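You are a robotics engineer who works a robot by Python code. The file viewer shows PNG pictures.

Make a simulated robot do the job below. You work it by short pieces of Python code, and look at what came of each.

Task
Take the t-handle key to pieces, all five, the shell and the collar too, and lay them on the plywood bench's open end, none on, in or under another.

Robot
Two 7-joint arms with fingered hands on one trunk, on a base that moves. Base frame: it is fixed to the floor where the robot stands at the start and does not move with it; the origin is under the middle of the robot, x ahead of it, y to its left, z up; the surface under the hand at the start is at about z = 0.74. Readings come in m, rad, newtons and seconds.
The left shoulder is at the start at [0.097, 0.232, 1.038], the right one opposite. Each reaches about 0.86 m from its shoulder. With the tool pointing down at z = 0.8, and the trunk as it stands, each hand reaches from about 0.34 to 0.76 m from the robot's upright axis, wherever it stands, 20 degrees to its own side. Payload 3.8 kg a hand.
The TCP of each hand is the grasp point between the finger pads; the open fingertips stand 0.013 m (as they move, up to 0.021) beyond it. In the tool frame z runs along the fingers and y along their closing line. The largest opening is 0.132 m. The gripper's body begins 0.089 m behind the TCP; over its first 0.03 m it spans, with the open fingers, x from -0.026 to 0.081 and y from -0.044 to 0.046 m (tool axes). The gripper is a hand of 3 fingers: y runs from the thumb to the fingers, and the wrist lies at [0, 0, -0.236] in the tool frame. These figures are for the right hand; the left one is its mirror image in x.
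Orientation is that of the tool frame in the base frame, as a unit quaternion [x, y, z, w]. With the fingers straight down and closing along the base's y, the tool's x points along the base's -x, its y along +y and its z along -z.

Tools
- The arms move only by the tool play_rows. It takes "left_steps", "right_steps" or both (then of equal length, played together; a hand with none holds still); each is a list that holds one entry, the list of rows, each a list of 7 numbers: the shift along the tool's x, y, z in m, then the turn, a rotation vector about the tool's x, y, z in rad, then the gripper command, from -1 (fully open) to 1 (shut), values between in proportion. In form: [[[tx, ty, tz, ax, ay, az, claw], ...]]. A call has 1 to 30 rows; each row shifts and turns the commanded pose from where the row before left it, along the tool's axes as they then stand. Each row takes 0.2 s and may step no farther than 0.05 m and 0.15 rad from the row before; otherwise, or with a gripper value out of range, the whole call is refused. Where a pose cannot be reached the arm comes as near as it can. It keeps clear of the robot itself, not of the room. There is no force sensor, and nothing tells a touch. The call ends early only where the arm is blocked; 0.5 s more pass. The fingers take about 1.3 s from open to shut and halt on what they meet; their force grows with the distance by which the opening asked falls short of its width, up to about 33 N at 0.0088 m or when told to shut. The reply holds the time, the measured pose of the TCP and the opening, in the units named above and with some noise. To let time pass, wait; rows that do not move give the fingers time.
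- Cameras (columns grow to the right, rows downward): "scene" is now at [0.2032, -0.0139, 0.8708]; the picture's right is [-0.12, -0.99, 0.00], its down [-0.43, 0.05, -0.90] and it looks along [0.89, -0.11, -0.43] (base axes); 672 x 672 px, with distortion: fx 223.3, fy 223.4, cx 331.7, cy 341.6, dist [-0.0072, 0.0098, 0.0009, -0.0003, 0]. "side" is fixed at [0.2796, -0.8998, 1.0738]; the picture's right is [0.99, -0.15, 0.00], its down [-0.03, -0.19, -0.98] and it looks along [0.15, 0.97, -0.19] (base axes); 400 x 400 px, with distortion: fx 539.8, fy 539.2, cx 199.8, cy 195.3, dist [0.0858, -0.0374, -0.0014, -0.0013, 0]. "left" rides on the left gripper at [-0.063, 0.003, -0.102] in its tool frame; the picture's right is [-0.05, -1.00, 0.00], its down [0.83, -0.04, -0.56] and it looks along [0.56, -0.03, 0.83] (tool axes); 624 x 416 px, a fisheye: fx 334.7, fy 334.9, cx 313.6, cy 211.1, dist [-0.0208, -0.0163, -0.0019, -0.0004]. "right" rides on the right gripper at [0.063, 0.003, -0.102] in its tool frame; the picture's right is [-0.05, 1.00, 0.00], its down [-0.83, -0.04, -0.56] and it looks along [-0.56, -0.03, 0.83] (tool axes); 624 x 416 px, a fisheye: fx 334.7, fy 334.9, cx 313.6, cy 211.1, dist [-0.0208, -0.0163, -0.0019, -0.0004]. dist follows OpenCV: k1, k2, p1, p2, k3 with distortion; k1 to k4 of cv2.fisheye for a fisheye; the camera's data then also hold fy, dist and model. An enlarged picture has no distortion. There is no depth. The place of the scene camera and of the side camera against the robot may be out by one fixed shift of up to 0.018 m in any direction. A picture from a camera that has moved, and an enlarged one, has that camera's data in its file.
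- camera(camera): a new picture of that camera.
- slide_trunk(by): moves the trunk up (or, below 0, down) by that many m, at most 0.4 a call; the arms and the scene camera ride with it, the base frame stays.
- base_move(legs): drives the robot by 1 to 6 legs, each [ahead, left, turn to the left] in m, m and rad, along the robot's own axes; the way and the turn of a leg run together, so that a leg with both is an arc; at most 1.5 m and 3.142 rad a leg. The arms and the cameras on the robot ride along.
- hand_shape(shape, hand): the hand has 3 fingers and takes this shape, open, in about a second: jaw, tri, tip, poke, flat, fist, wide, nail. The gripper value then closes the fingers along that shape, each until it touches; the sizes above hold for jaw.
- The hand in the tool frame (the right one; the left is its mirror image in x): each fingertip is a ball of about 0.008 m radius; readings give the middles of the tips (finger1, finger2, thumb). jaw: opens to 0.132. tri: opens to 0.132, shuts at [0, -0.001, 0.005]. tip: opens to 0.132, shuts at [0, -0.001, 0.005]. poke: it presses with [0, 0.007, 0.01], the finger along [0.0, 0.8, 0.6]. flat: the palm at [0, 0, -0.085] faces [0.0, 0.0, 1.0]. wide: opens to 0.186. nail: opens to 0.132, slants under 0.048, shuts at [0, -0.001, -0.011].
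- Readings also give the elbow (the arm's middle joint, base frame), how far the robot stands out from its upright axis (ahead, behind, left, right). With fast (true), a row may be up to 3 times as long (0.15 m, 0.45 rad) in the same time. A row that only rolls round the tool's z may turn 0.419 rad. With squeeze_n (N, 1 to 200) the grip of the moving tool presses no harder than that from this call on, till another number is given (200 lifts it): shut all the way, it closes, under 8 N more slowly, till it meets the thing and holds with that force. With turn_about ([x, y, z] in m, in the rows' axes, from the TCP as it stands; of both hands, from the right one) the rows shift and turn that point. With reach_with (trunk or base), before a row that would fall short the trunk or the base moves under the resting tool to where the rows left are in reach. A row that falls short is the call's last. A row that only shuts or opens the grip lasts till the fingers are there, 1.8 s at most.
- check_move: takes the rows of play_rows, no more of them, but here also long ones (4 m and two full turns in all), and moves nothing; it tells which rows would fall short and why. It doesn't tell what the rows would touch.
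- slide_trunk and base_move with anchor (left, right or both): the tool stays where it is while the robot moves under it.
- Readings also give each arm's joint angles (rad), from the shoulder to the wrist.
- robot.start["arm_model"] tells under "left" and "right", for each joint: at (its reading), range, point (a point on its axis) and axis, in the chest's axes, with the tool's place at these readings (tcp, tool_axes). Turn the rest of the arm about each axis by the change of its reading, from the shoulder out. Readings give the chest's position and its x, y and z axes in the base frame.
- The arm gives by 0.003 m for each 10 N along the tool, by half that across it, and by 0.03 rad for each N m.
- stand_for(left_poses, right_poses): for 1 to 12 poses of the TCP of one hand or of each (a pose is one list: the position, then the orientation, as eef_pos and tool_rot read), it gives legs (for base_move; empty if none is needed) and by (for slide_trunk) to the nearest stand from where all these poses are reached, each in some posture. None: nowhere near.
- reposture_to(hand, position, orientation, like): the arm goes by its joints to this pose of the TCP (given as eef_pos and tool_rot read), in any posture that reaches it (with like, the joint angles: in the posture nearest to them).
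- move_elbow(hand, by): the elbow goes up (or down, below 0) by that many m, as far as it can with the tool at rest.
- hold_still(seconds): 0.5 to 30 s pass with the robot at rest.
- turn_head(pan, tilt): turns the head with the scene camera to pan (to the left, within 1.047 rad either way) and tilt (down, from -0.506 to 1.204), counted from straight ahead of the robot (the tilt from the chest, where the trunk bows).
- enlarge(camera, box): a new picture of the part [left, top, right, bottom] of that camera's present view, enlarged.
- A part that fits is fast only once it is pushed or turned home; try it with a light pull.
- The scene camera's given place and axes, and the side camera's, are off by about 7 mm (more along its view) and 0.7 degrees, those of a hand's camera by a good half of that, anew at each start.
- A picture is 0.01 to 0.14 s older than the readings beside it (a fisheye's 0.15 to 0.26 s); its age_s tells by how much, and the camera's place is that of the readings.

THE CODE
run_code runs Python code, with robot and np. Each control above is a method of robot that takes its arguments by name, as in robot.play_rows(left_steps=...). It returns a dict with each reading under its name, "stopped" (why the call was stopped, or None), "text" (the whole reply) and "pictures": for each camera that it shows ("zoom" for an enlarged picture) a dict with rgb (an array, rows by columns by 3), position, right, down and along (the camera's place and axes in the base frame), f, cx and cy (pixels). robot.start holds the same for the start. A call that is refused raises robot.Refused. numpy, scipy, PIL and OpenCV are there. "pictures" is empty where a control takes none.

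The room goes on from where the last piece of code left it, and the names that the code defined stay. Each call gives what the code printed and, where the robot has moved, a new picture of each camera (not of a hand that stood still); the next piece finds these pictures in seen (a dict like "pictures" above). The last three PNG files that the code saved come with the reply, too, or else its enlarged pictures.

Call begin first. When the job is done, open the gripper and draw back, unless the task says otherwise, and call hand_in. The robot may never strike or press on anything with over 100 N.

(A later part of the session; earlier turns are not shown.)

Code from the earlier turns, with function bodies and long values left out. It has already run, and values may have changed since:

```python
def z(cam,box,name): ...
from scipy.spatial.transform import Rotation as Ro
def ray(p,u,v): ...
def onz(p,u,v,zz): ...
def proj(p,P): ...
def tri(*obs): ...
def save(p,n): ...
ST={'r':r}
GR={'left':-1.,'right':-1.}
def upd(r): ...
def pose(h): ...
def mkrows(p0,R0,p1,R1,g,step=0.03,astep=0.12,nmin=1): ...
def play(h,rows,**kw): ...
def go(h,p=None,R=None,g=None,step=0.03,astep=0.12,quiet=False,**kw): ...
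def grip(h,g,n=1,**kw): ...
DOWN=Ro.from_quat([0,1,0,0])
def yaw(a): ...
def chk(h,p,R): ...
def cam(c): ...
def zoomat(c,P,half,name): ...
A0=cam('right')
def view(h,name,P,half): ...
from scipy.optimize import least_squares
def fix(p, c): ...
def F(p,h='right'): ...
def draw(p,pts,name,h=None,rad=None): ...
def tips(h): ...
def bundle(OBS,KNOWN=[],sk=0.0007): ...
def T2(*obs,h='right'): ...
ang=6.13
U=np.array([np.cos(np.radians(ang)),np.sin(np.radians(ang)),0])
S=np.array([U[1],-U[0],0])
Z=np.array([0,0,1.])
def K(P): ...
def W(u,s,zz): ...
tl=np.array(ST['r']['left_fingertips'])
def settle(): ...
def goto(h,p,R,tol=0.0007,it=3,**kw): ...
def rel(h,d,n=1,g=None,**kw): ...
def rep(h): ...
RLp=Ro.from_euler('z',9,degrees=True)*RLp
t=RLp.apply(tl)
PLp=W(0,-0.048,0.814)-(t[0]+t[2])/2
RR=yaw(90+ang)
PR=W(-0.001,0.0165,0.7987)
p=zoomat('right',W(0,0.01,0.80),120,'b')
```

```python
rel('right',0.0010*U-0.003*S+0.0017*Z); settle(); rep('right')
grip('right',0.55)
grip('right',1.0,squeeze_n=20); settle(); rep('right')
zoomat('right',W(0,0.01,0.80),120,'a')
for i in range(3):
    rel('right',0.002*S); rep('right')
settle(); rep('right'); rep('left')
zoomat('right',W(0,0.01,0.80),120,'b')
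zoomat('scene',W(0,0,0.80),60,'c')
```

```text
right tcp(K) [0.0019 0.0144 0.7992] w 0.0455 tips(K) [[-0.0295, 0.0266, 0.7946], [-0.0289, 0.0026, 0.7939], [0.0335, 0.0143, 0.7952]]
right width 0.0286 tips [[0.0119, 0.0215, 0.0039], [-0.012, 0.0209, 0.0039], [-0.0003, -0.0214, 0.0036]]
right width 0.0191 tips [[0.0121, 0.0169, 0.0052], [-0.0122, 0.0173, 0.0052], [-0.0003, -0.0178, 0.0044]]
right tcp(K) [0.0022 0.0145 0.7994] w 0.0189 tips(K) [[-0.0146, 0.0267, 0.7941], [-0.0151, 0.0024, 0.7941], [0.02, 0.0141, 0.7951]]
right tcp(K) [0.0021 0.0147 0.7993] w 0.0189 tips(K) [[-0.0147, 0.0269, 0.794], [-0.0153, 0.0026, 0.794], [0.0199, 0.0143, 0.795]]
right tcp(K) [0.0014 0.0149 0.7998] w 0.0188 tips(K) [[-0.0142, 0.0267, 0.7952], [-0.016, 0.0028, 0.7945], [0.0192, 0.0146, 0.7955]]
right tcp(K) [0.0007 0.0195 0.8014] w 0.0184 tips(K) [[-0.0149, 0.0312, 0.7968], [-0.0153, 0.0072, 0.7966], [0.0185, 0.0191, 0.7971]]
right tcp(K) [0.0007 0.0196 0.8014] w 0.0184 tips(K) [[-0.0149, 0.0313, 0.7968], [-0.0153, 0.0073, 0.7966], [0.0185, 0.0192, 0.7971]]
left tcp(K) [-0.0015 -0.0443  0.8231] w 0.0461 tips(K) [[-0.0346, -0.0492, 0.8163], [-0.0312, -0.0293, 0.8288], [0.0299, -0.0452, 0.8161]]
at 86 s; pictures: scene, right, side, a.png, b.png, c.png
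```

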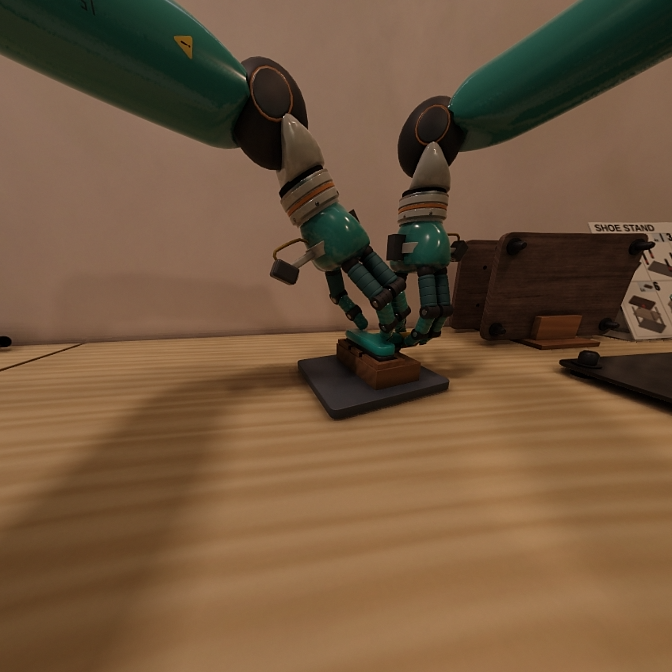

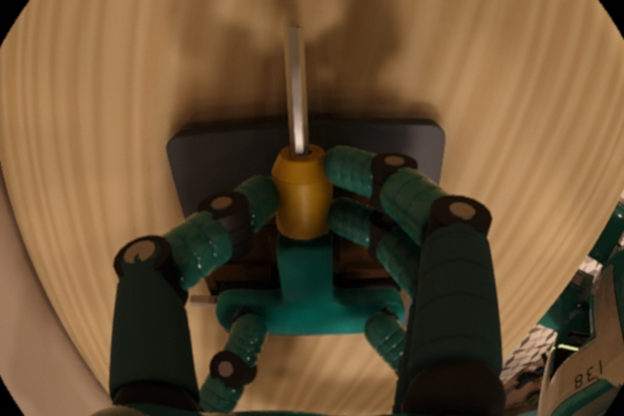

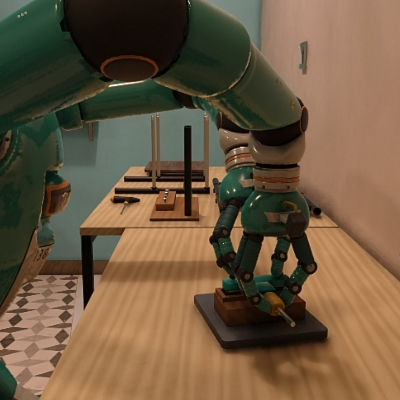

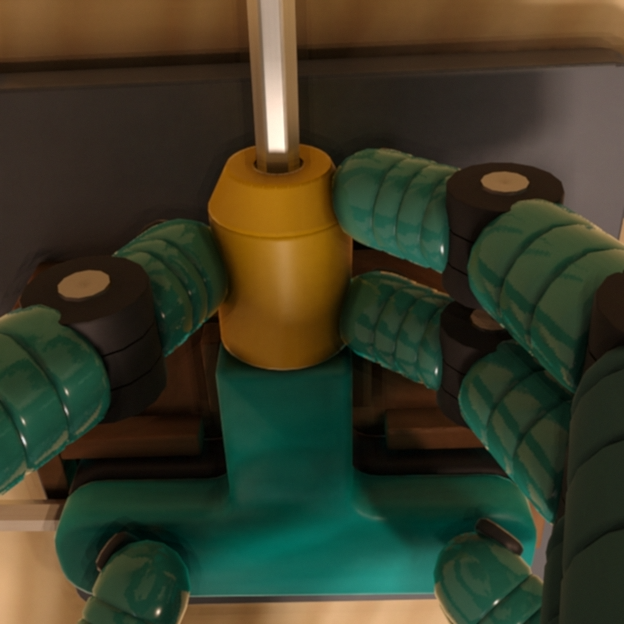

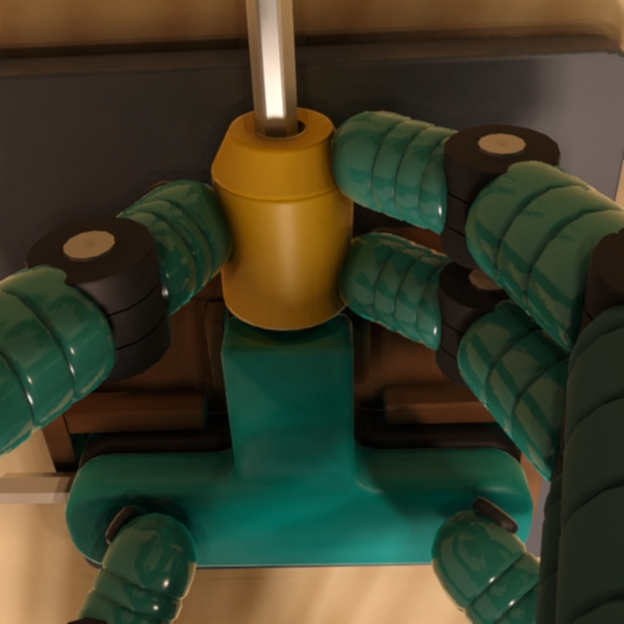

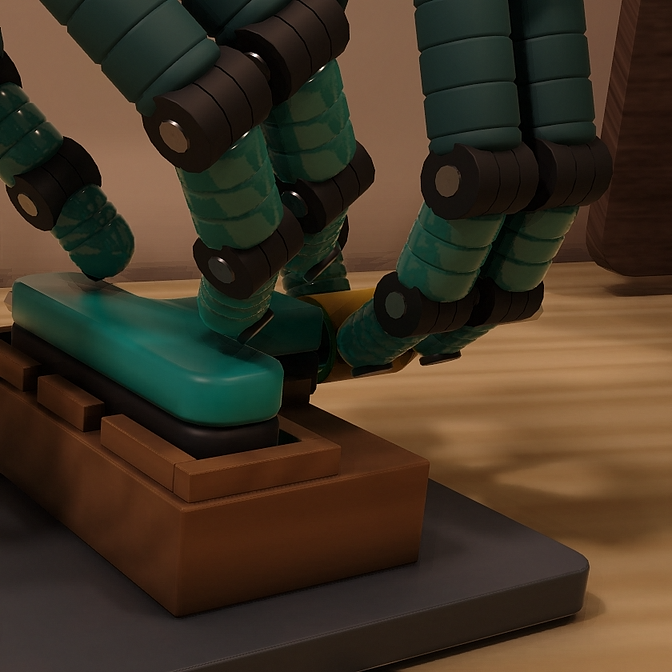

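```python
for i in range(5):
    k=K(pose('right')[0])
    rel('right',0.005*S+0.6*(0.0012-k[0])*U+0.6*(0.7994-k[2])*Z); rep('right')
settle()
zoomat('right',W(0,0.02,0.80),120,'b')
zoomat('scene',W(0,0.01,0.80),60,'c')
```

```text
right tcp(K) [0.0012 0.024  0.8004] w 0.0184 tips(K) [[-0.0143, 0.0358, 0.7958], [-0.0148, 0.0118, 0.7956], [0.019, 0.0235, 0.7961]]
right tcp(K) [0.0002 0.0302 0.799 ] w 0.0184 tips(K) [[-0.0153, 0.0419, 0.7944], [-0.0157, 0.018, 0.7942], [0.018, 0.0298, 0.7947]]
right tcp(K) [0.0004 0.0324 0.7995] w 0.0188 tips(K) [[-0.0152, 0.0442, 0.795], [-0.0155, 0.0202, 0.7947], [0.0182, 0.0321, 0.7952]]
right tcp(K) [0.0014 0.0396 0.7975] w 0.0192 tips(K) [[-0.0141, 0.0513, 0.793], [-0.0145, 0.0279, 0.7945], [0.0188, 0.0396, 0.7941]]
right tcp(K) [0.0016 0.0441 0.7998] w 0.0192 tips(K) [[-0.0139, 0.0559, 0.7953], [-0.0143, 0.0325, 0.7968], [0.019, 0.0442, 0.7964]]
at 90 s; pictures: scene, right, side, b.png, c.png
```

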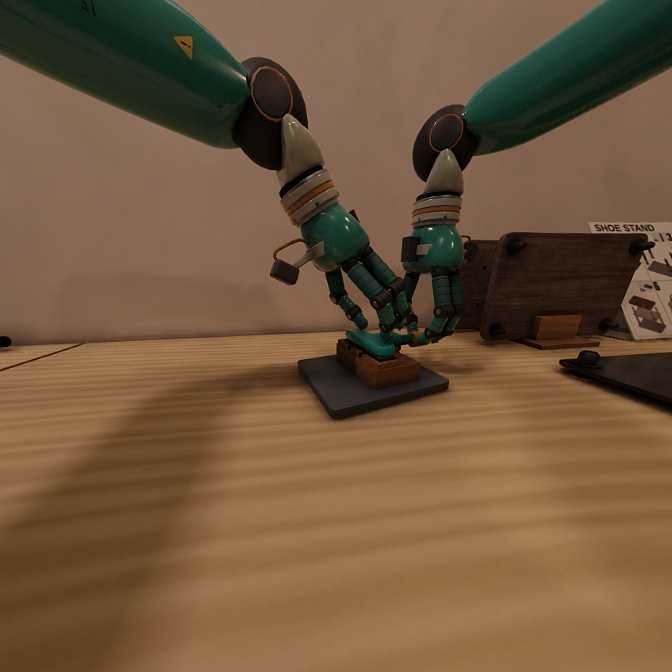

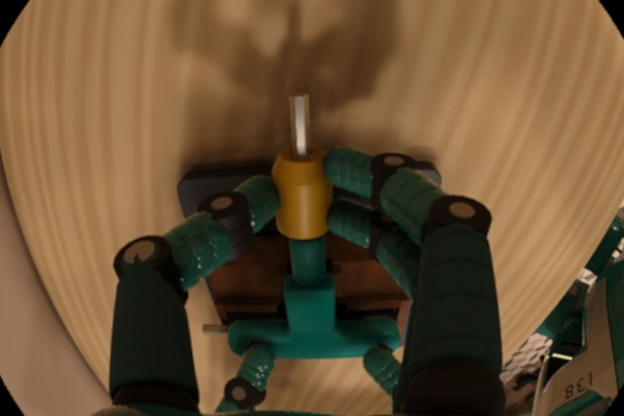

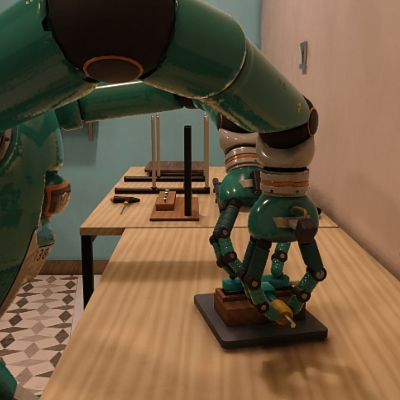

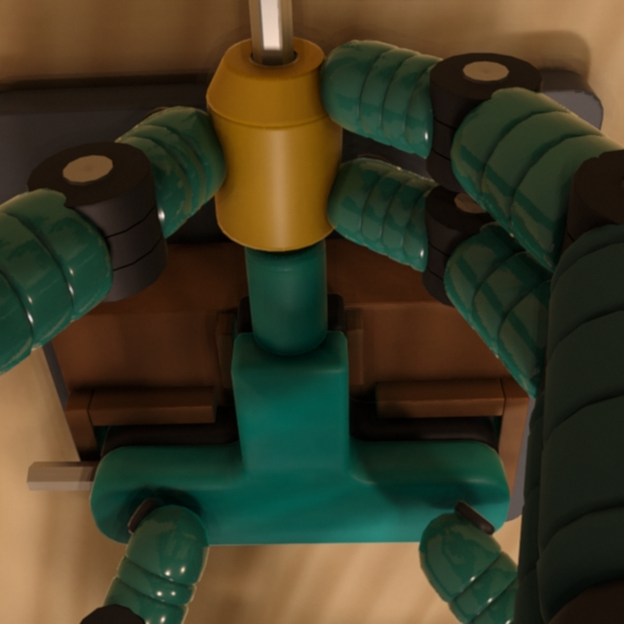

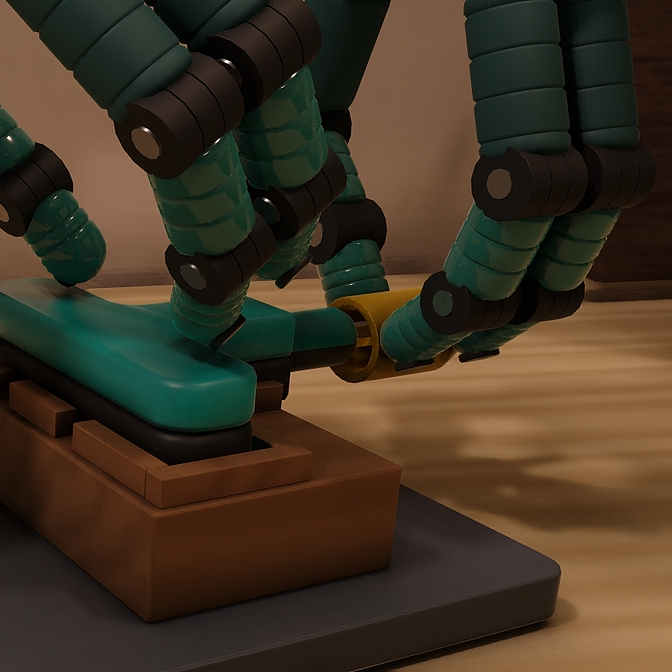

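```python
for i in range(5):
    k=K(pose('right')[0])
    rel('right',0.006*S+0.4*(0.0012-k[0])*U+0.4*(0.7992-k[2])*Z,n=2); rep('right')
for i in range(2):
    rel('right',0.018*S,n=3); rep('right')
settle()
zoomat('right',W(0,0.06,0.80),140,'b')
zoomat('scene',W(0,0.03,0.80),70,'c')
```

```text
right tcp(K) [0.0003 0.0504 0.7979] w 0.0192 tips(K) [[-0.0153, 0.0622, 0.7933], [-0.0157, 0.0388, 0.7949], [0.0177, 0.0505, 0.7945]]
right tcp(K) [0.0012 0.0576 0.7988] w 0.0192 tips(K) [[-0.0143, 0.0693, 0.7943], [-0.0147, 0.0459, 0.7958], [0.0186, 0.0576, 0.7954]]
right tcp(K) [0.0019 0.0628 0.8007] w 0.019 tips(K) [[-0.0124, 0.0747, 0.7964], [-0.0126, 0.0508, 0.7966], [0.0193, 0.0633, 0.7967]]
right tcp(K) [0.0017 0.0698 0.8004] w 0.019 tips(K) [[-0.0126, 0.0817, 0.7961], [-0.0128, 0.0578, 0.7963], [0.019, 0.0703, 0.7964]]
right tcp(K) [0.0009 0.0761 0.7976] w 0.019 tips(K) [[-0.0134, 0.0881, 0.7933], [-0.0136, 0.0642, 0.7935], [0.0182, 0.0767, 0.7936]]
right tcp(K) [0.0018 0.0936 0.7981] w 0.019 tips(K) [[-0.0125, 0.1056, 0.7938], [-0.0127, 0.0817, 0.794], [0.0192, 0.0942, 0.7941]]
right tcp(K) [0.0019 0.1121 0.7984] w 0.0186 tips(K) [[-0.0125, 0.1241, 0.794], [-0.0126, 0.1002, 0.7944], [0.0192, 0.1127, 0.7944]]
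at 96 s; pictures: scene, right, side, b.png, c.png
```

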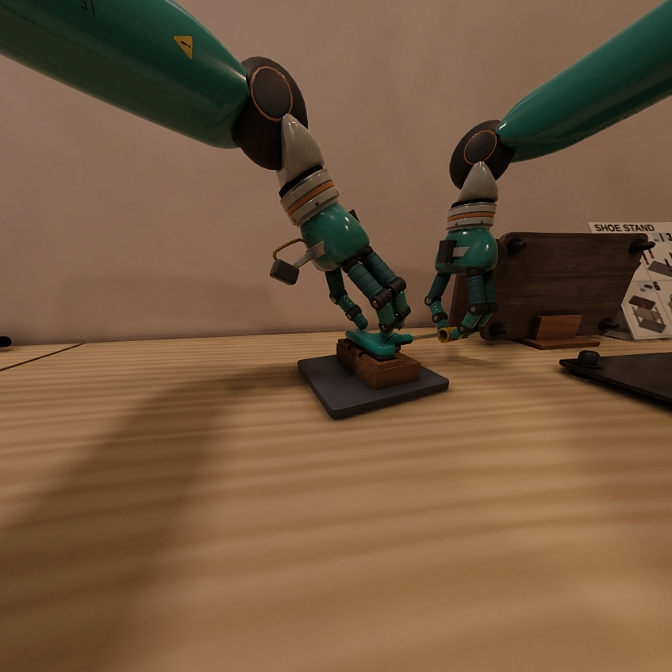

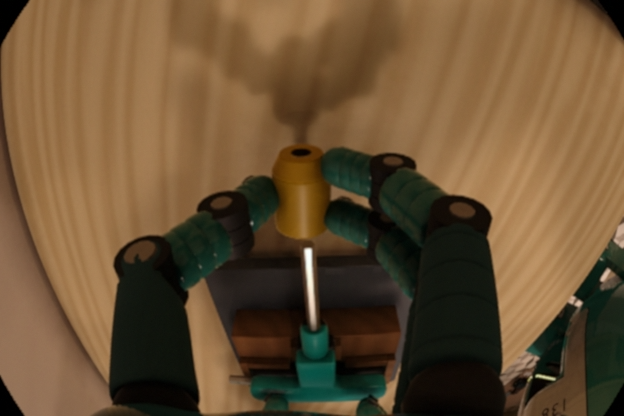

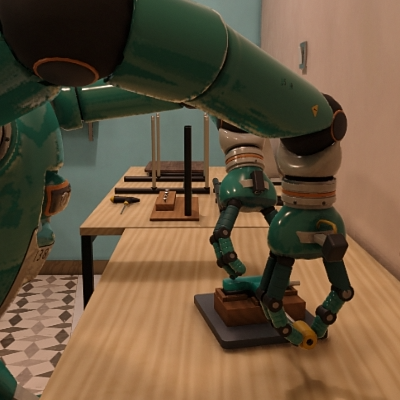

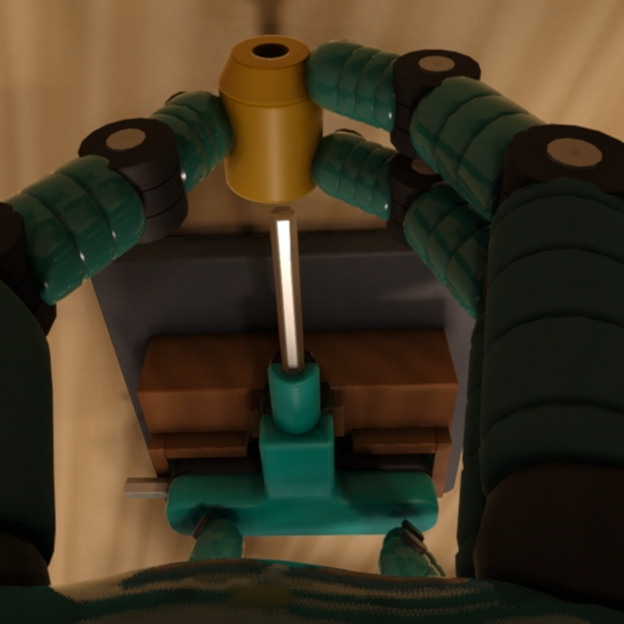

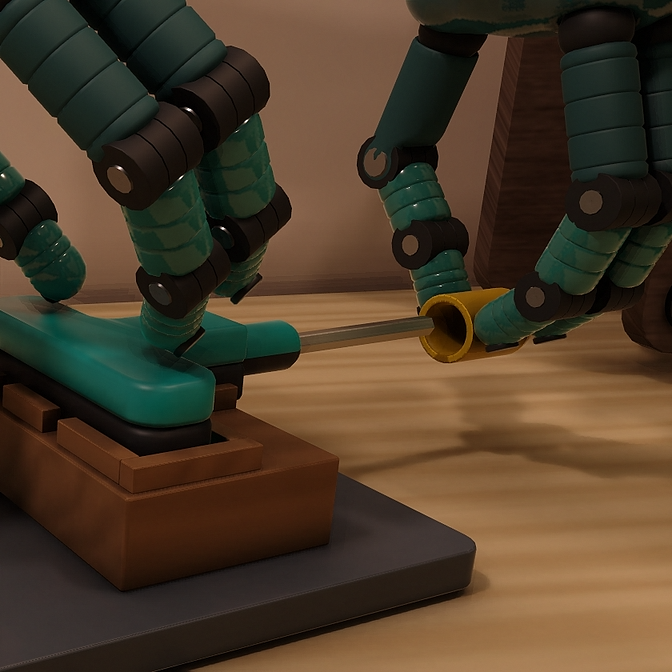

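```python
rel('right',[0,0,0.09],n=5)
rel('left',[0,0,0.01],n=2); rel('left',[0,0.0,0.07],n=4)
go('left',[0.46,0.10,0.95],DOWN,g=-1)
settle(); E1=cam('left'); save(E1,'a')
go('left',[0.50,0.25,0.95],DOWN)
settle(); E2=cam('left')
rep('right')
for P,R in (([0.40,0.15,0.80],DOWN),([0.45,0.12,0.80],DOWN),([0.52,0.12,0.80],DOWN),([0.52,0.12,0.80],yaw(90))):
    print(robot.stand_for(right_poses=[list(P)+list(R.as_quat())])['text'])
```

```text
left at [0.4584 0.0998 0.9504] err [-0.0016 -0.0002  0.0004] aerr 0.0045 w 0.1311
left at [0.5004 0.2479 0.9499] err [ 0.0004 -0.0021 -0.0001] aerr 0.004 w 0.1311
right tcp(K) [0.0018 0.111  0.8876] w 0.0189 tips(K) [[-0.0125, 0.123, 0.8833], [-0.0127, 0.0991, 0.8835], [0.0191, 0.1116, 0.8836]]
legs: [[0.0, 0.075, 0.0]]
by: 0.0
legs: [[0.075, 0.0, 0.0]]
by: 0.0
legs: [[0.075, 0.075, 0.0]]
by: 0.0
legs: [[0.075, 0.075, 0.0]]
by: 0.0
at 106 s; pictures: scene, right, left, side, a.png
```

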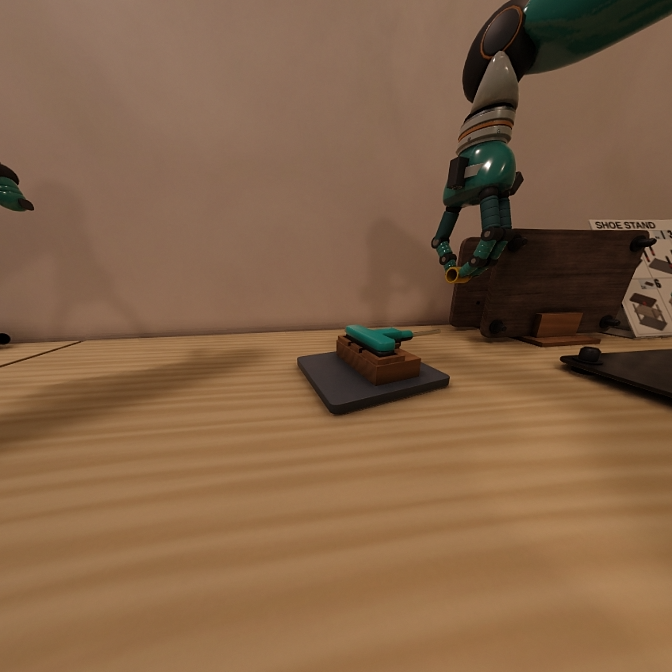

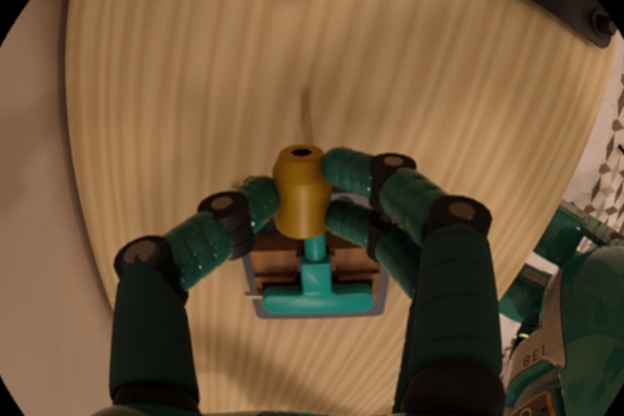

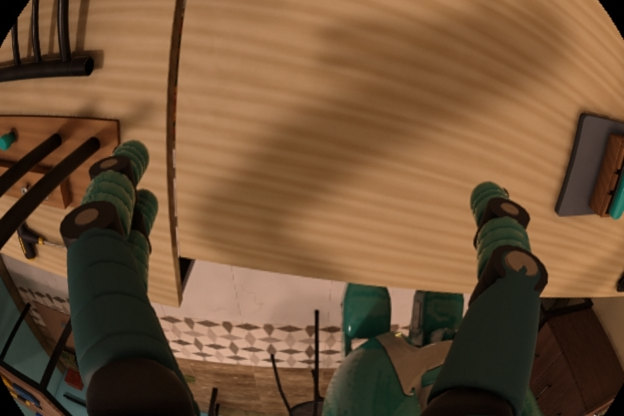

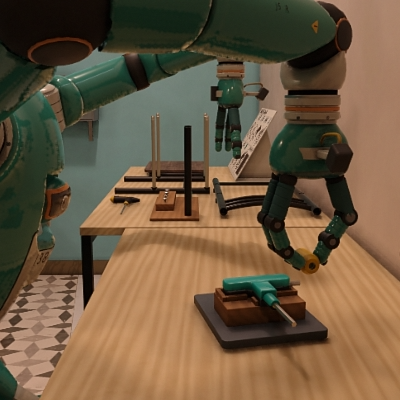

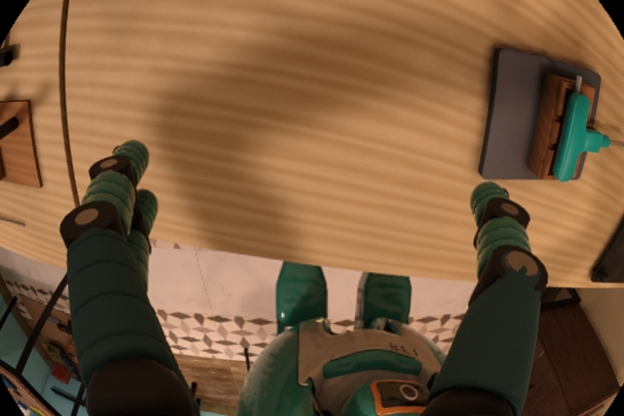

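```python
for n,(p,u,v) in dict(corner=(E2,180,257),seam=(E2,184,20),front=(E2,400,287),plate1=(E1,497,48),plate2=(E1,479,179)).items(): print(n,onz(F(p,'left'),u,v,0.747))
print(T2((E1,497,48),(E2,581,113),h='left'),T2((E1,479,179),(E2,555,214),h='left'))
print('wall',onz(F(A0),300,323,0.747))
go('left',[0.42,0.36,1.0],DOWN)
for P in ([0.40,0.0,0.76],[0.40,0.05,0.76],[0.36,0.08,0.76],[0.45,0.05,0.76],[0.40,0.10,0.76]):
    print(P); chk('right',P,yaw(45))
```

```text
corner [0.2707 0.4105 0.747 ]
seam [0.5568 0.3714 0.747 ]
front [0.2364 0.1153 0.747 ]
plate1 [ 0.5158 -0.0775  0.747 ]
plate2 [ 0.3667 -0.094   0.747 ]
(array([ 0.5151, -0.082 ,  0.7392]), [0.0007, 0.0007]) (array([ 0.3658, -0.0965,  0.7432]), [0.0009, 0.0009])
wall [ 0.7168 -0.2512  0.747 ]
left at [0.4193 0.3626 1.0007] err [-0.0007  0.0026  0.0007] aerr 0.0063 w 0.1311
[0.4, 0.0, 0.76]
right hand would fall short: row 3, 4 (row 3: joint 2 at its end (1 is at the shoulder); short by 0.07 m and 0.157 rad; another posture of the arm reaches the last pose; with reach_with the robot looks for a place from which the rows are in reach)
right fingertips at the last pose, as now bent (base frame): [[0.381, 0.002, 0.758], [0.398, 0.019, 0.758], [0.412, -0.012, 0.758]]
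[0.4, 0.05, 0.76]
right hand would fall short: row 3, 4, 5 (row 3: joint 2 at its end (1 is at the shoulder); short by 0.047 m and 0.087 rad; another posture of the arm reaches the last pose; with reach_with the robot looks for a place from which the rows are in reach)
right fingertips at the last pose, as now bent (base frame): [[0.381, 0.052, 0.758], [0.398, 0.069, 0.758], [0.412, 0.038, 0.758]]
[0.36, 0.08, 0.76]
right hand would fall short: row 3, 4, 5 (row 3: joint 2 at its end (1 is at the shoulder); short by 0.059 m and 0.122 rad; another posture of the arm reaches the last pose; with reach_with the robot looks for a place from which the rows are in reach)
right fingertips at the last pose, as now bent (base frame): [[0.341, 0.082, 0.758], [0.358, 0.099, 0.758], [0.372, 0.068, 0.758]]
[0.45, 0.05, 0.76]
right hand would fall short: row 3, 4, 5 (row 3: joint 2 at its end (1 is at the shoulder); short by 0.059 m and 0.122 rad; another posture of the arm reaches the last pose; with reach_with the robot looks for a place from which the rows are in reach)
right fingertips at the last pose, as now bent (base frame): [[0.431, 0.052, 0.758], [0.448, 0.069, 0.758], [0.462, 0.038, 0.758]]
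[0.4, 0.1, 0.76]
right hand would fall short: row 3, 4, 5 (row 3: joint 2 at its end (1 is at the shoulder); short by 0.078 m and 0.157 rad; another posture of the arm reaches the last pose; with reach_with the robot looks for a place from which the rows are in reach)
right fingertips at the last pose, as now bent (base frame): [[0.381, 0.102, 0.758], [0.398, 0.119, 0.758], [0.412, 0.088, 0.758]]
at 107 s; pictures: scene, left, side
```

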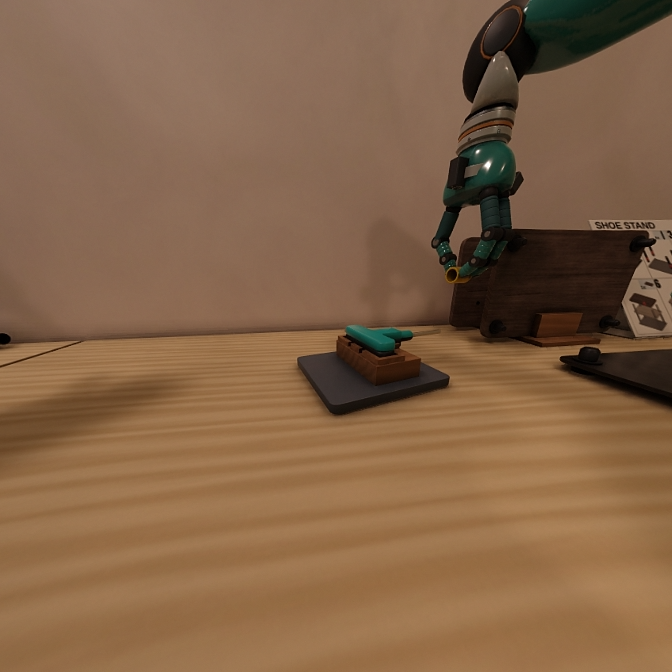

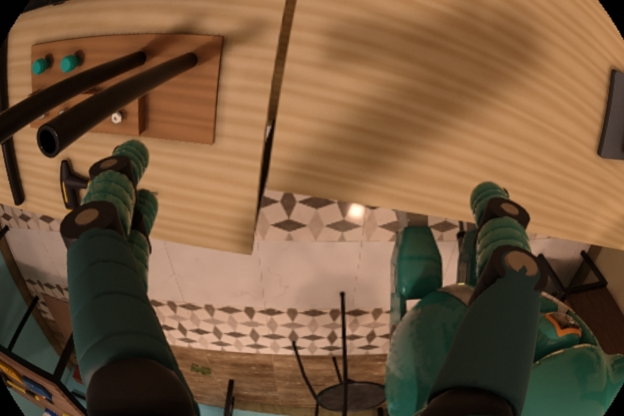

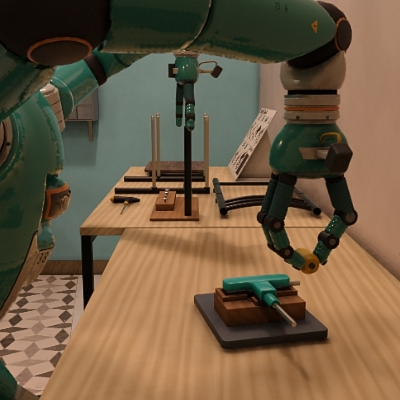

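```python
go('left',[0.45,0.25,1.0],DOWN)
print(ST['r']['text'])
for P,R in ((W(0,-0.048,0.80),yaw(ang)),(W(0,-0.048,0.80),yaw(ang+90)),(W(0,0.05,0.80),yaw(ang+90))):
    print(P); chk('left',P,R)
    print(robot.stand_for(left_poses=[list(P)+list(R.as_quat())])['text'])
for P in ([0.40,0.05,0.76],[0.36,0.08,0.76],[0.45,0.05,0.76],[0.40,0.10,0.76],[0.5,0.05,0.76]):
    print(P,robot.stand_for(right_poses=[list(P)+list(yaw(45).as_quat())])['text'])
```

```text
left at [0.4524 0.2506 0.9967] err [ 0.0024  0.0006 -0.0033] aerr 0.0085 w 0.1311
time: 108.7
left_eef_pos: [0.4524, 0.2506, 0.9967]
left_tool_rot: [-0.003, 1.0, 0.003, 0.0]
left_gripper_width: 0.1311
left_shape: jaw
left_fingertips: [[-0.0123, 0.0751, 0.0046], [0.0118, 0.075, 0.0046], [-0.0008, -0.0756, 0.004]]
left_joint angles: [2.283, 1.482, -1.185, 1.909, -1.136, 1.857, -0.541]
left_elbow: [0.2831, 0.4778, 1.1356]
right_eef_pos: [0.4748, -0.3338, 0.8876]
right_tool_rot: [0.745, -0.667, 0.002, -0.001]
right_gripper_width: 0.019
right_shape: jaw
right_fingertips: [[0.0119, 0.0144, 0.0043], [-0.012, 0.0145, 0.004], [0.0006, -0.0173, 0.0041]]
right_joint angles: [-0.637, 2.187, 1.293, 1.785, 1.918, -1.494, -2.58]
right_elbow: [0.226, -0.4974, 1.1383]
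left joints allow a turn about the tool's z of: [2.443, -3.665]
trunk travel left (down, up): [-0.325, 0.157]
robot x, y, heading: [-0.0015, -0.0028, -0.001]
stands out: [0.54, 0.284, 0.543, 0.575]
chest position: [0.0522, 0.0013, 1.0241]
chest axes: [[0.8576, 0.0001, -0.5143], [-0.0001, 1.0, 0.0], [0.5143, 0.0, 0.8576]]
head pan, tilt: [-0.3, 0.3]
[ 0.4562 -0.176   0.8   ]
every row is in reach
left fingertips at the last pose, as now bent (base frame): [[0.458, -0.101, 0.797], [0.434, -0.104, 0.797], [0.461, -0.253, 0.798]]
legs: [[0.075, 0.0, 0.0]]
by: 0.0
[ 0.4562 -0.176   0.8   ]
every row is in reach
left fingertips at the last pose, as now bent (base frame): [[0.377, -0.173, 0.797], [0.38, -0.197, 0.797], [0.529, -0.169, 0.798]]
legs: [[0.075, 0.0, 0.0]]
by: 0.0
[ 0.4667 -0.2734  0.8   ]
left hand would fall short: row 6 (row 6: the arm is stretched; short by 0.011 m and 0.035 rad; the last pose is in reach with the trunk moved by -0.15 m; with reach_with the robot looks for a place from which the rows are in reach)
left fingertips at the last pose, as now bent (base frame): [[0.388, -0.27, 0.797], [0.39, -0.294, 0.797], [0.539, -0.267, 0.798]]
legs: [[0.075, -0.15, 0.0]]
by: 0.0
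[0.4, 0.05, 0.76] legs: []
by: 0.0
[0.36, 0.08, 0.76] legs: []
by: 0.0
[0.45, 0.05, 0.76] legs: []
by: 0.0
[0.4, 0.1, 0.76] legs: []
by: 0.0
[0.5, 0.05, 0.76] legs: [[0.075, 0.0, 0.0]]
by: 0.0
at 109 s; pictures: scene, left, side
```

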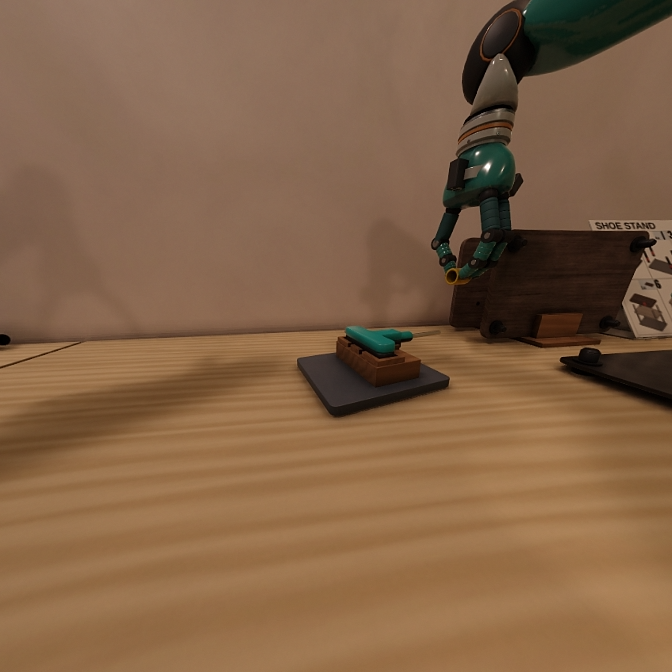

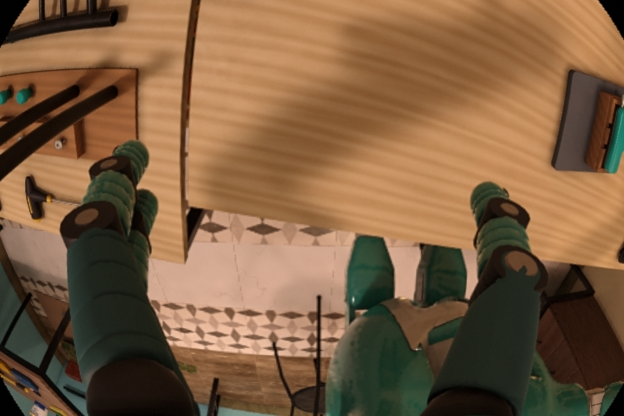

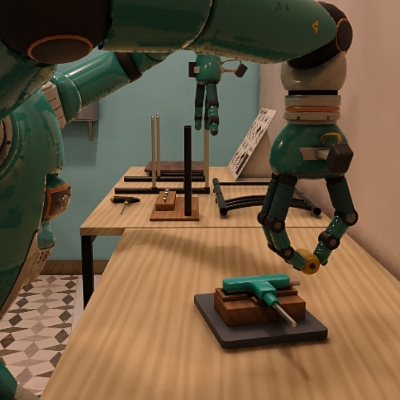

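```python
AM=robot.start['arm_model']
def fk(h,q,full=False):
    m=AM[h]; R=np.eye(3); t=np.zeros(3); pts=[]
    for qi,a,p,ax in zip(q,m['at'],m['point'],m['axis']):
        p=np.array(p); pts.append(R@p+t)
        Ri=Ro.from_rotvec(np.array(ax)/np.linalg.norm(ax)*(qi-a)).as_matrix()
        t=t+R@(p-Ri@p); R=R@Ri
    C=np.array(ST['r']['chest axes']).T; c=np.array(ST['r']['chest position'])
    P=c+C@(R@np.array(m['tcp'])+t); M=C@R@np.array(m['tool_axes']).T
    if full: return P,Ro.from_matrix(M),np.array([c+C@x for x in pts])
    return P,Ro.from_matrix(M)
for h in ('left','right'):
    P,R,pts=fk(h,ST['r'][h+'_joint angles'],True); print(P,pose(h)[0],(R.inv()*pose(h)[1]).magnitude(),pts[3])
def ik(h,P,R,q0):
    rg=np.array(AM[h]['range']); q0=np.clip(q0,rg[:,0]+0.06,rg[:,1]-0.06)
    def f(q):
        p,r=fk(h,q); return np.r_[(p-P)*100,(r.inv()*R).as_rotvec()*30,(q-q0)*0.05]
    s=least_squares(f,q0,bounds=(rg[:,0]+0.05,rg[:,1]-0.05)); return s.x,np.linalg.norm(s.fun[:6])
rng=np.random.default_rng(0)
sol=[]
for i in range(30):
    rg=np.array(AM['right']['range']); q,e=ik('right',np.array([0.42,-0.2,1.0]),yaw(30),rng.uniform(rg[:,0],rg[:,1]))
    if e<0.05: sol.append(np.r_[q,fk('right',q,True)[2][3]])
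print(np.array(sorted(sol,key=lambda x:x[0])).round(2))
```

```text
[0.453  0.252  0.9969] [0.4524 0.2506 0.9967] 0.003009760231969675 [0.284  0.4784 1.1387]
[ 0.4755 -0.3325  0.8878] [ 0.4748 -0.3338  0.8876] 0.0015493880446004321 [ 0.2247 -0.4959  1.1363]
[[-0.64  2.4   1.75  1.86  2.07 -1.78 -0.98  0.27 -0.45  1.16]
 [-0.29  2.4   1.33  1.86 -0.94  1.64  2.07  0.25 -0.44  1.2 ]
 [-0.12  2.43  1.11  1.86 -0.87  1.56  2.01  0.23 -0.43  1.22]
 [-0.1   2.44  1.09  1.86 -0.87  1.56  2.01  0.23 -0.43  1.22]
 [-0.06  2.45  1.04  1.86  2.29 -1.54 -1.15  0.23 -0.43  1.23]
 [-0.01  2.46  0.97  1.87 -0.82  1.52  1.97  0.22 -0.42  1.23]
 [ 0.11  2.52  0.81  1.87 -0.75  1.45  1.91  0.21 -0.41  1.25]
 [ 0.11  2.52  0.81  1.87 -0.75  1.45  1.91  0.21 -0.41  1.25]
 [ 2.11  1.33 -0.87  2.01  2.03 -1.96 -0.8   0.32 -0.45  1.11]
 [ 2.11  1.33 -0.87  2.01  2.03 -1.96 -0.8   0.32 -0.45  1.11]
 [ 2.11  1.33 -0.87  2.01  2.03 -1.96 -0.8   0.32 -0.45  1.11]
 [ 2.11  1.33 -0.87  2.01 -1.12  1.96  2.34  0.32 -0.45  1.11]
 [ 2.51  1.44 -1.4   2.02 -1.03  1.74  2.22  0.28 -0.46  1.17]
 [ 2.68  1.44 -1.6   2.02 -1.    1.67  2.18  0.27 -0.46  1.19]
 [ 2.92  1.42 -1.91  2.02 -0.95  1.56  2.11  0.25 -0.45  1.22]
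 [ 2.92  1.42 -1.91  2.02 -0.95  1.56  2.11  0.25 -0.45  1.22]]
at 109 s; pictures: none, as the robot has not moved
```

```python
Pq=np.array([0.42,-0.22,1.0]); Rq=yaw(45)
go('right',pose('right')[0]*[1,1,0]+[0,0,0.95]); go('right',Pq,Rq)
q0=np.array(ST['r']['right_joint angles']); print(q0)
q1,e=ik('right',Pq,Rq,np.array([2.5,1.44,-1.4,2.02,2.11,-1.74,-1.2])); print(q1,e)
for t in np.linspace(0,1,9):
    P,R,pts=fk('right',q0+(q1-q0)*t,True); print(P,R.apply([0,0,1]),pts[3])
```

```text
right at [ 0.4744 -0.3351  0.9503] err [-0.0004 -0.0013  0.0003] aerr 0.002 w 0.019
right at [ 0.4198 -0.2184  0.9998] err [-0.0002  0.0016 -0.0002] aerr 0.0073 w 0.019
[-0.36   2.358  1.391  1.855  2.162 -1.679 -1.354]
[ 2.4989  1.4859 -1.3979  2.0258  2.0994 -1.7521 -1.2281] 6.468264519434862e-06
[ 0.4208 -0.2193  0.9994] [-0.005   0.0002 -1.    ] [ 0.2418 -0.4532  1.1879]
[ 0.421  -0.2796  1.0218] [ 0.0736 -0.0337 -0.9967] [ 0.1954 -0.4778  1.1977]
[ 0.4147 -0.3263  1.0292] [ 0.115  -0.0009 -0.9934] [ 0.1604 -0.5034  1.1838]
[ 0.4105 -0.3501  1.0206] [ 0.1265  0.0783 -0.9889] [ 0.1456 -0.5248  1.1551]
[ 0.4131 -0.347   1.0041] [ 0.1087  0.1699 -0.9795] [ 0.1542 -0.5373  1.1239]
[ 0.4202 -0.3205  0.9901] [ 0.0648  0.2327 -0.9704] [ 0.1823 -0.5377  1.1028]
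[ 0.4254 -0.2813  0.9847] [ 0.0122  0.232  -0.9726] [ 0.2202 -0.5252  1.1016]
[ 0.425  -0.2435  0.9883] [-0.0183  0.1517 -0.9883] [ 0.2547 -0.5016  1.1242]
[ 0.42 -0.22  1.  ] [-0. -0. -1.] [ 0.2727 -0.4711  1.1679]
at 112 s; pictures: scene, right, side
```

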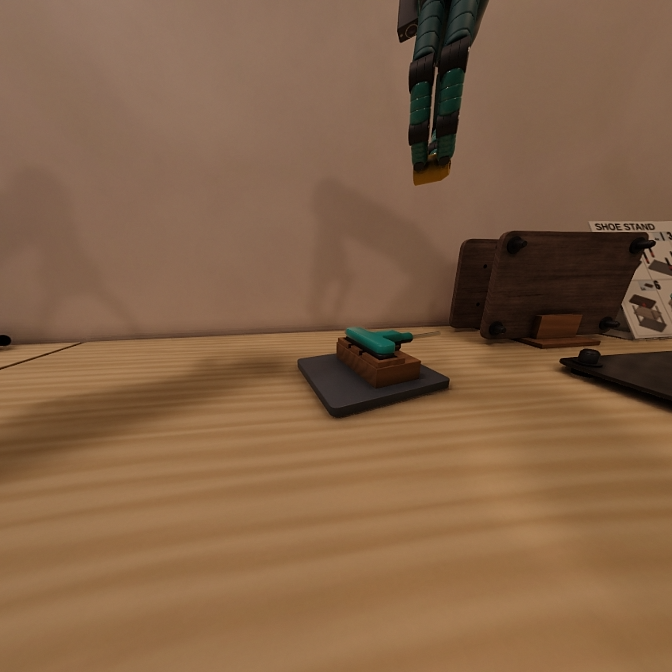

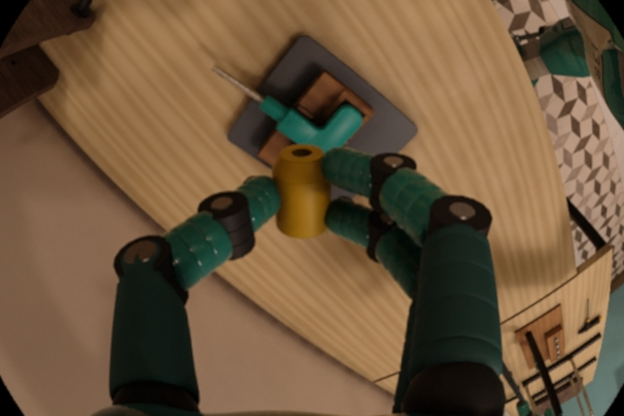

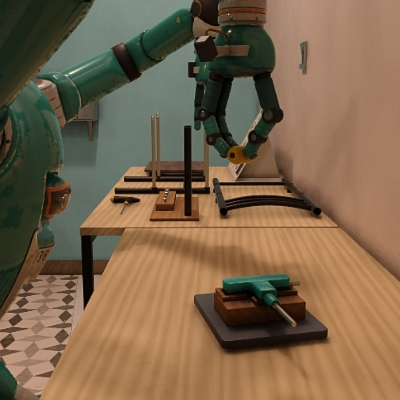

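```python
r=upd(robot.reposture_to(hand='right',position=list(map(float,Pq)),orientation=list(map(float,Rq.as_quat())),like=list(map(float,q1))))
print(r['right_joint angles'],r['right_gripper_width'])
go('left',[0.42,0.34,1.05],DOWN)
for P in ([0.40,0.08,0.76],[0.40,0.12,0.76],[0.40,0.15,0.76],[0.46,0.12,0.76]):
    print(P); chk('right',P,yaw(45))
```

```text
Traceback (most recent call last):
  File "code28", line 2, in <module>
    r=upd(robot.reposture_to(hand='right',position=list(map(float,Pq)),orientation=list(map(float,Rq.as_quat())),like=list(map(float,q1))))
          ~~~~~~~~~~~~~~~~~~^^^^^^^^^^^^^^^^^^^^^^^^^^^^^^^^^^^^^^^^^^^^^^^^^^^^^^^^^^^^^^^^^^^^^^^^^^^^^^^^^^^^^^^^^^^^^^^^^^^^^^^^^^^^^^
Refused: it found no way there; nothing moved
at 112 s; pictures: scene, side
```

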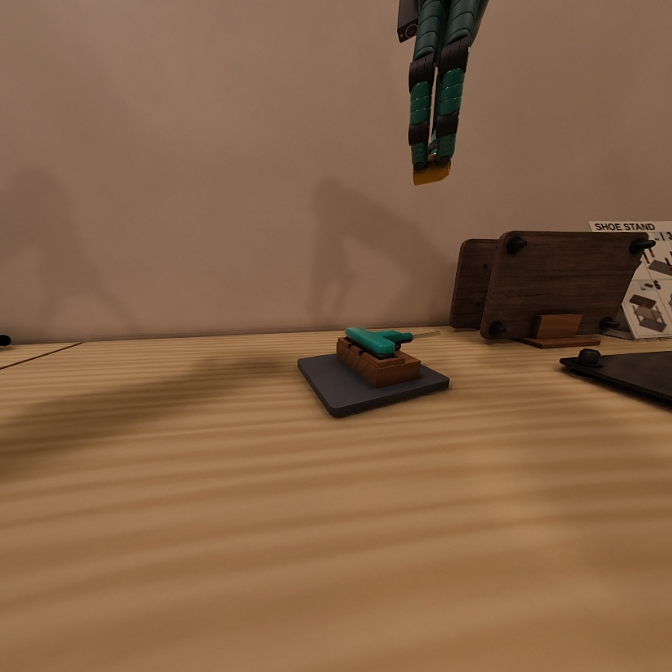

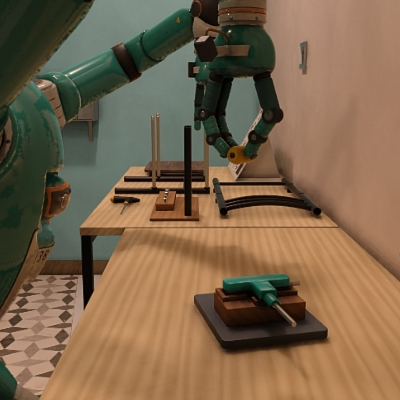

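```python
go('left',[0.42,0.34,1.05],DOWN)
done=False
for Pq in ([0.42,-0.05,0.97],[0.42,0.05,0.95],[0.42,-0.32,1.0]):
    Pq=np.array(Pq)
    q1,e=ik('right',Pq,Rq,np.array([2.4,1.2,-1.4,2.02,2.11,-1.74,-1.2])); print(q1,e)
    try:
        r=upd(robot.reposture_to(hand='right',position=list(map(float,Pq)),orientation=list(map(float,Rq.as_quat())),like=list(map(float,q1))))
        print(r['right_joint angles'],r['right_gripper_width'],pose('right')[0]); done=True; break
    except robot.Refused as ex: print(ex)
for P in ([0.40,0.08,0.76],[0.40,0.12,0.76],[0.40,0.15,0.76],[0.46,0.12,0.76]):
    if done: print(P); chk('right',P,yaw(45))
```

```text
left at [0.419  0.3411 1.0519] err [-0.001   0.0011  0.0019] aerr 0.004 w 0.1311
[ 2.5021  0.9946 -1.3885  1.9079  2.0593 -1.6097 -0.8859] 4.7791611147399943e-05
it found no way there; nothing moved
[ 2.5229  0.6906 -1.4223  1.702   2.0235 -1.5527 -0.8061] 8.19367808510979e-05
it found no way there; nothing moved
[ 2.4206  1.7266 -1.3566  1.979   2.0409 -1.8509 -1.5085] 6.99888846766918e-05
it found no way there; nothing moved
at 113 s; pictures: scene, left, side
```

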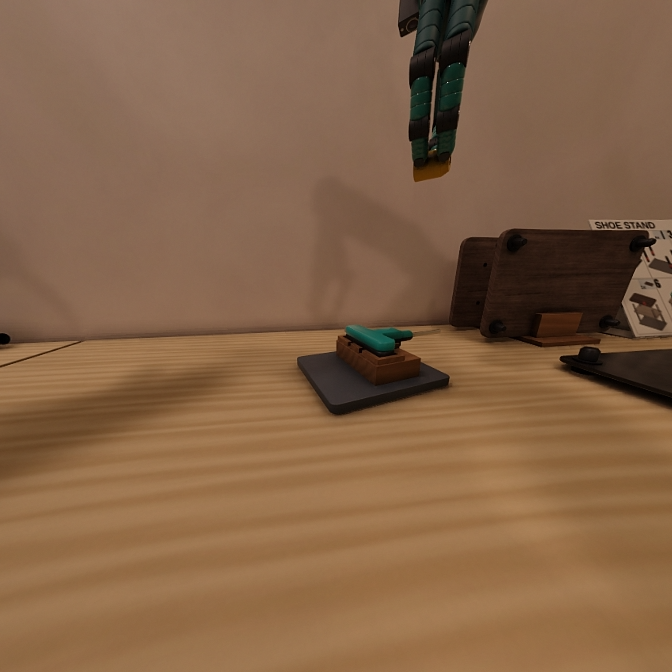

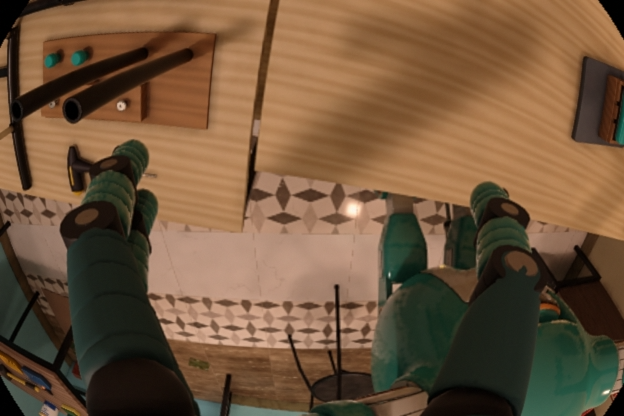

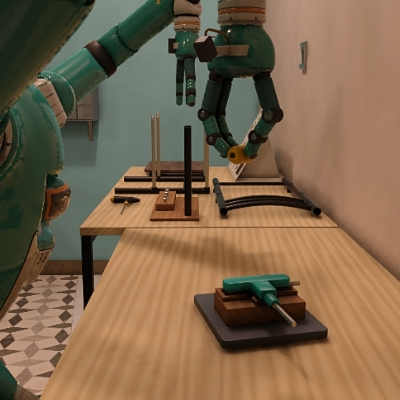

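```python
q0=np.array(ST['r']['right_joint angles'])
for P in ([0.45,-0.03,0.765],[0.45,0.0,0.765],[0.5,0.0,0.765],[0.55,0.0,0.765],[0.55,0.05,0.765],[0.45,0.05,0.765],[0.45,0.1,0.765],[0.35,0.05,0.765],[0.33,-0.1,0.765]):
    q,e=ik('right',np.array(P),Rq,q0); print(P,q.round(2),round(e,3),fk('right',q,True)[2][3])
for P in ([0.45,-0.03,0.765],[0.55,-0.03,0.765],[0.33,-0.12,0.765]):
    print(P); chk('right',P,yaw(45))
```

```text
[0.45, -0.03, 0.765] [-1.03  2.52  1.57  2.12  1.63 -1.11 -1.01] 11.046 [ 0.3096 -0.4347  1.0866]
[0.45, 0.0, 0.765] [-1.02  2.52  1.57  2.14  1.62 -1.08 -0.99] 13.31 [ 0.3095 -0.4343  1.0882]
[0.5, 0.0, 0.765] [-1.03  2.52  1.57  2.04  1.64 -1.06 -1.09] 14.731 [ 0.3096 -0.4347  1.0866]
[0.55, 0.0, 0.765] [-1.03  2.52  1.57  1.95  1.65 -1.03 -1.18] 16.515 [ 0.3096 -0.4351  1.085 ]
[0.55, 0.05, 0.765] [-1.02  2.52  1.57  1.99  1.64 -0.97 -1.13] 20.11 [ 0.3095 -0.4346  1.0871]
[0.45, 0.05, 0.765] [-1.01  2.52  1.57  2.17  1.62 -1.01 -0.95] 17.15 [ 0.3094 -0.4337  1.0906]
[0.45, 0.1, 0.765] [-0.99  2.52  1.57  2.19  1.62 -0.95 -0.92] 21.068 [ 0.3093 -0.4331  1.0927]
[0.35, 0.05, 0.765] [-0.99  2.52  1.57  2.36  1.59 -1.03 -0.75] 15.672 [ 0.3092 -0.4327  1.0945]
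[0.33, -0.1, 0.765] [-1.04  2.52  1.57  2.38  1.56 -1.24 -0.74] 3.753 [ 0.3096 -0.4354  1.0841]
[0.45, -0.03, 0.765]
right hand would fall short: row 2, 3, 4 (row 2: joint 2 at its end (1 is at the shoulder); short by 0.024 m and 0.0 rad; another posture of the arm reaches the last pose; with reach_with the robot looks for a place from which the rows are in reach)
right fingertips at the last pose, as now bent (base frame): [[0.43, -0.027, 0.761], [0.447, -0.01, 0.761], [0.462, -0.041, 0.762]]
[0.55, -0.03, 0.765]
right hand would fall short: row 2, 3, 4 (row 2: joint 2 at its end (1 is at the shoulder); short by 0.053 m and 0.0 rad; another posture of the arm reaches the last pose; with reach_with the robot looks for a place from which the rows are in reach)
right fingertips at the last pose, as now bent (base frame): [[0.531, -0.027, 0.761], [0.547, -0.01, 0.761], [0.562, -0.041, 0.762]]
[0.33, -0.12, 0.765]
right hand would fall short: row 3 (row 3: joint 2 at its end (1 is at the shoulder); short by 0.028 m and 0.0 rad; another posture of the arm reaches the last pose; with reach_with the robot looks for a place from which the rows are in reach)
right fingertips at the last pose, as now bent (base frame): [[0.311, -0.117, 0.762], [0.328, -0.1, 0.762], [0.342, -0.131, 0.763]]
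at 113 s; pictures: scene, side
```

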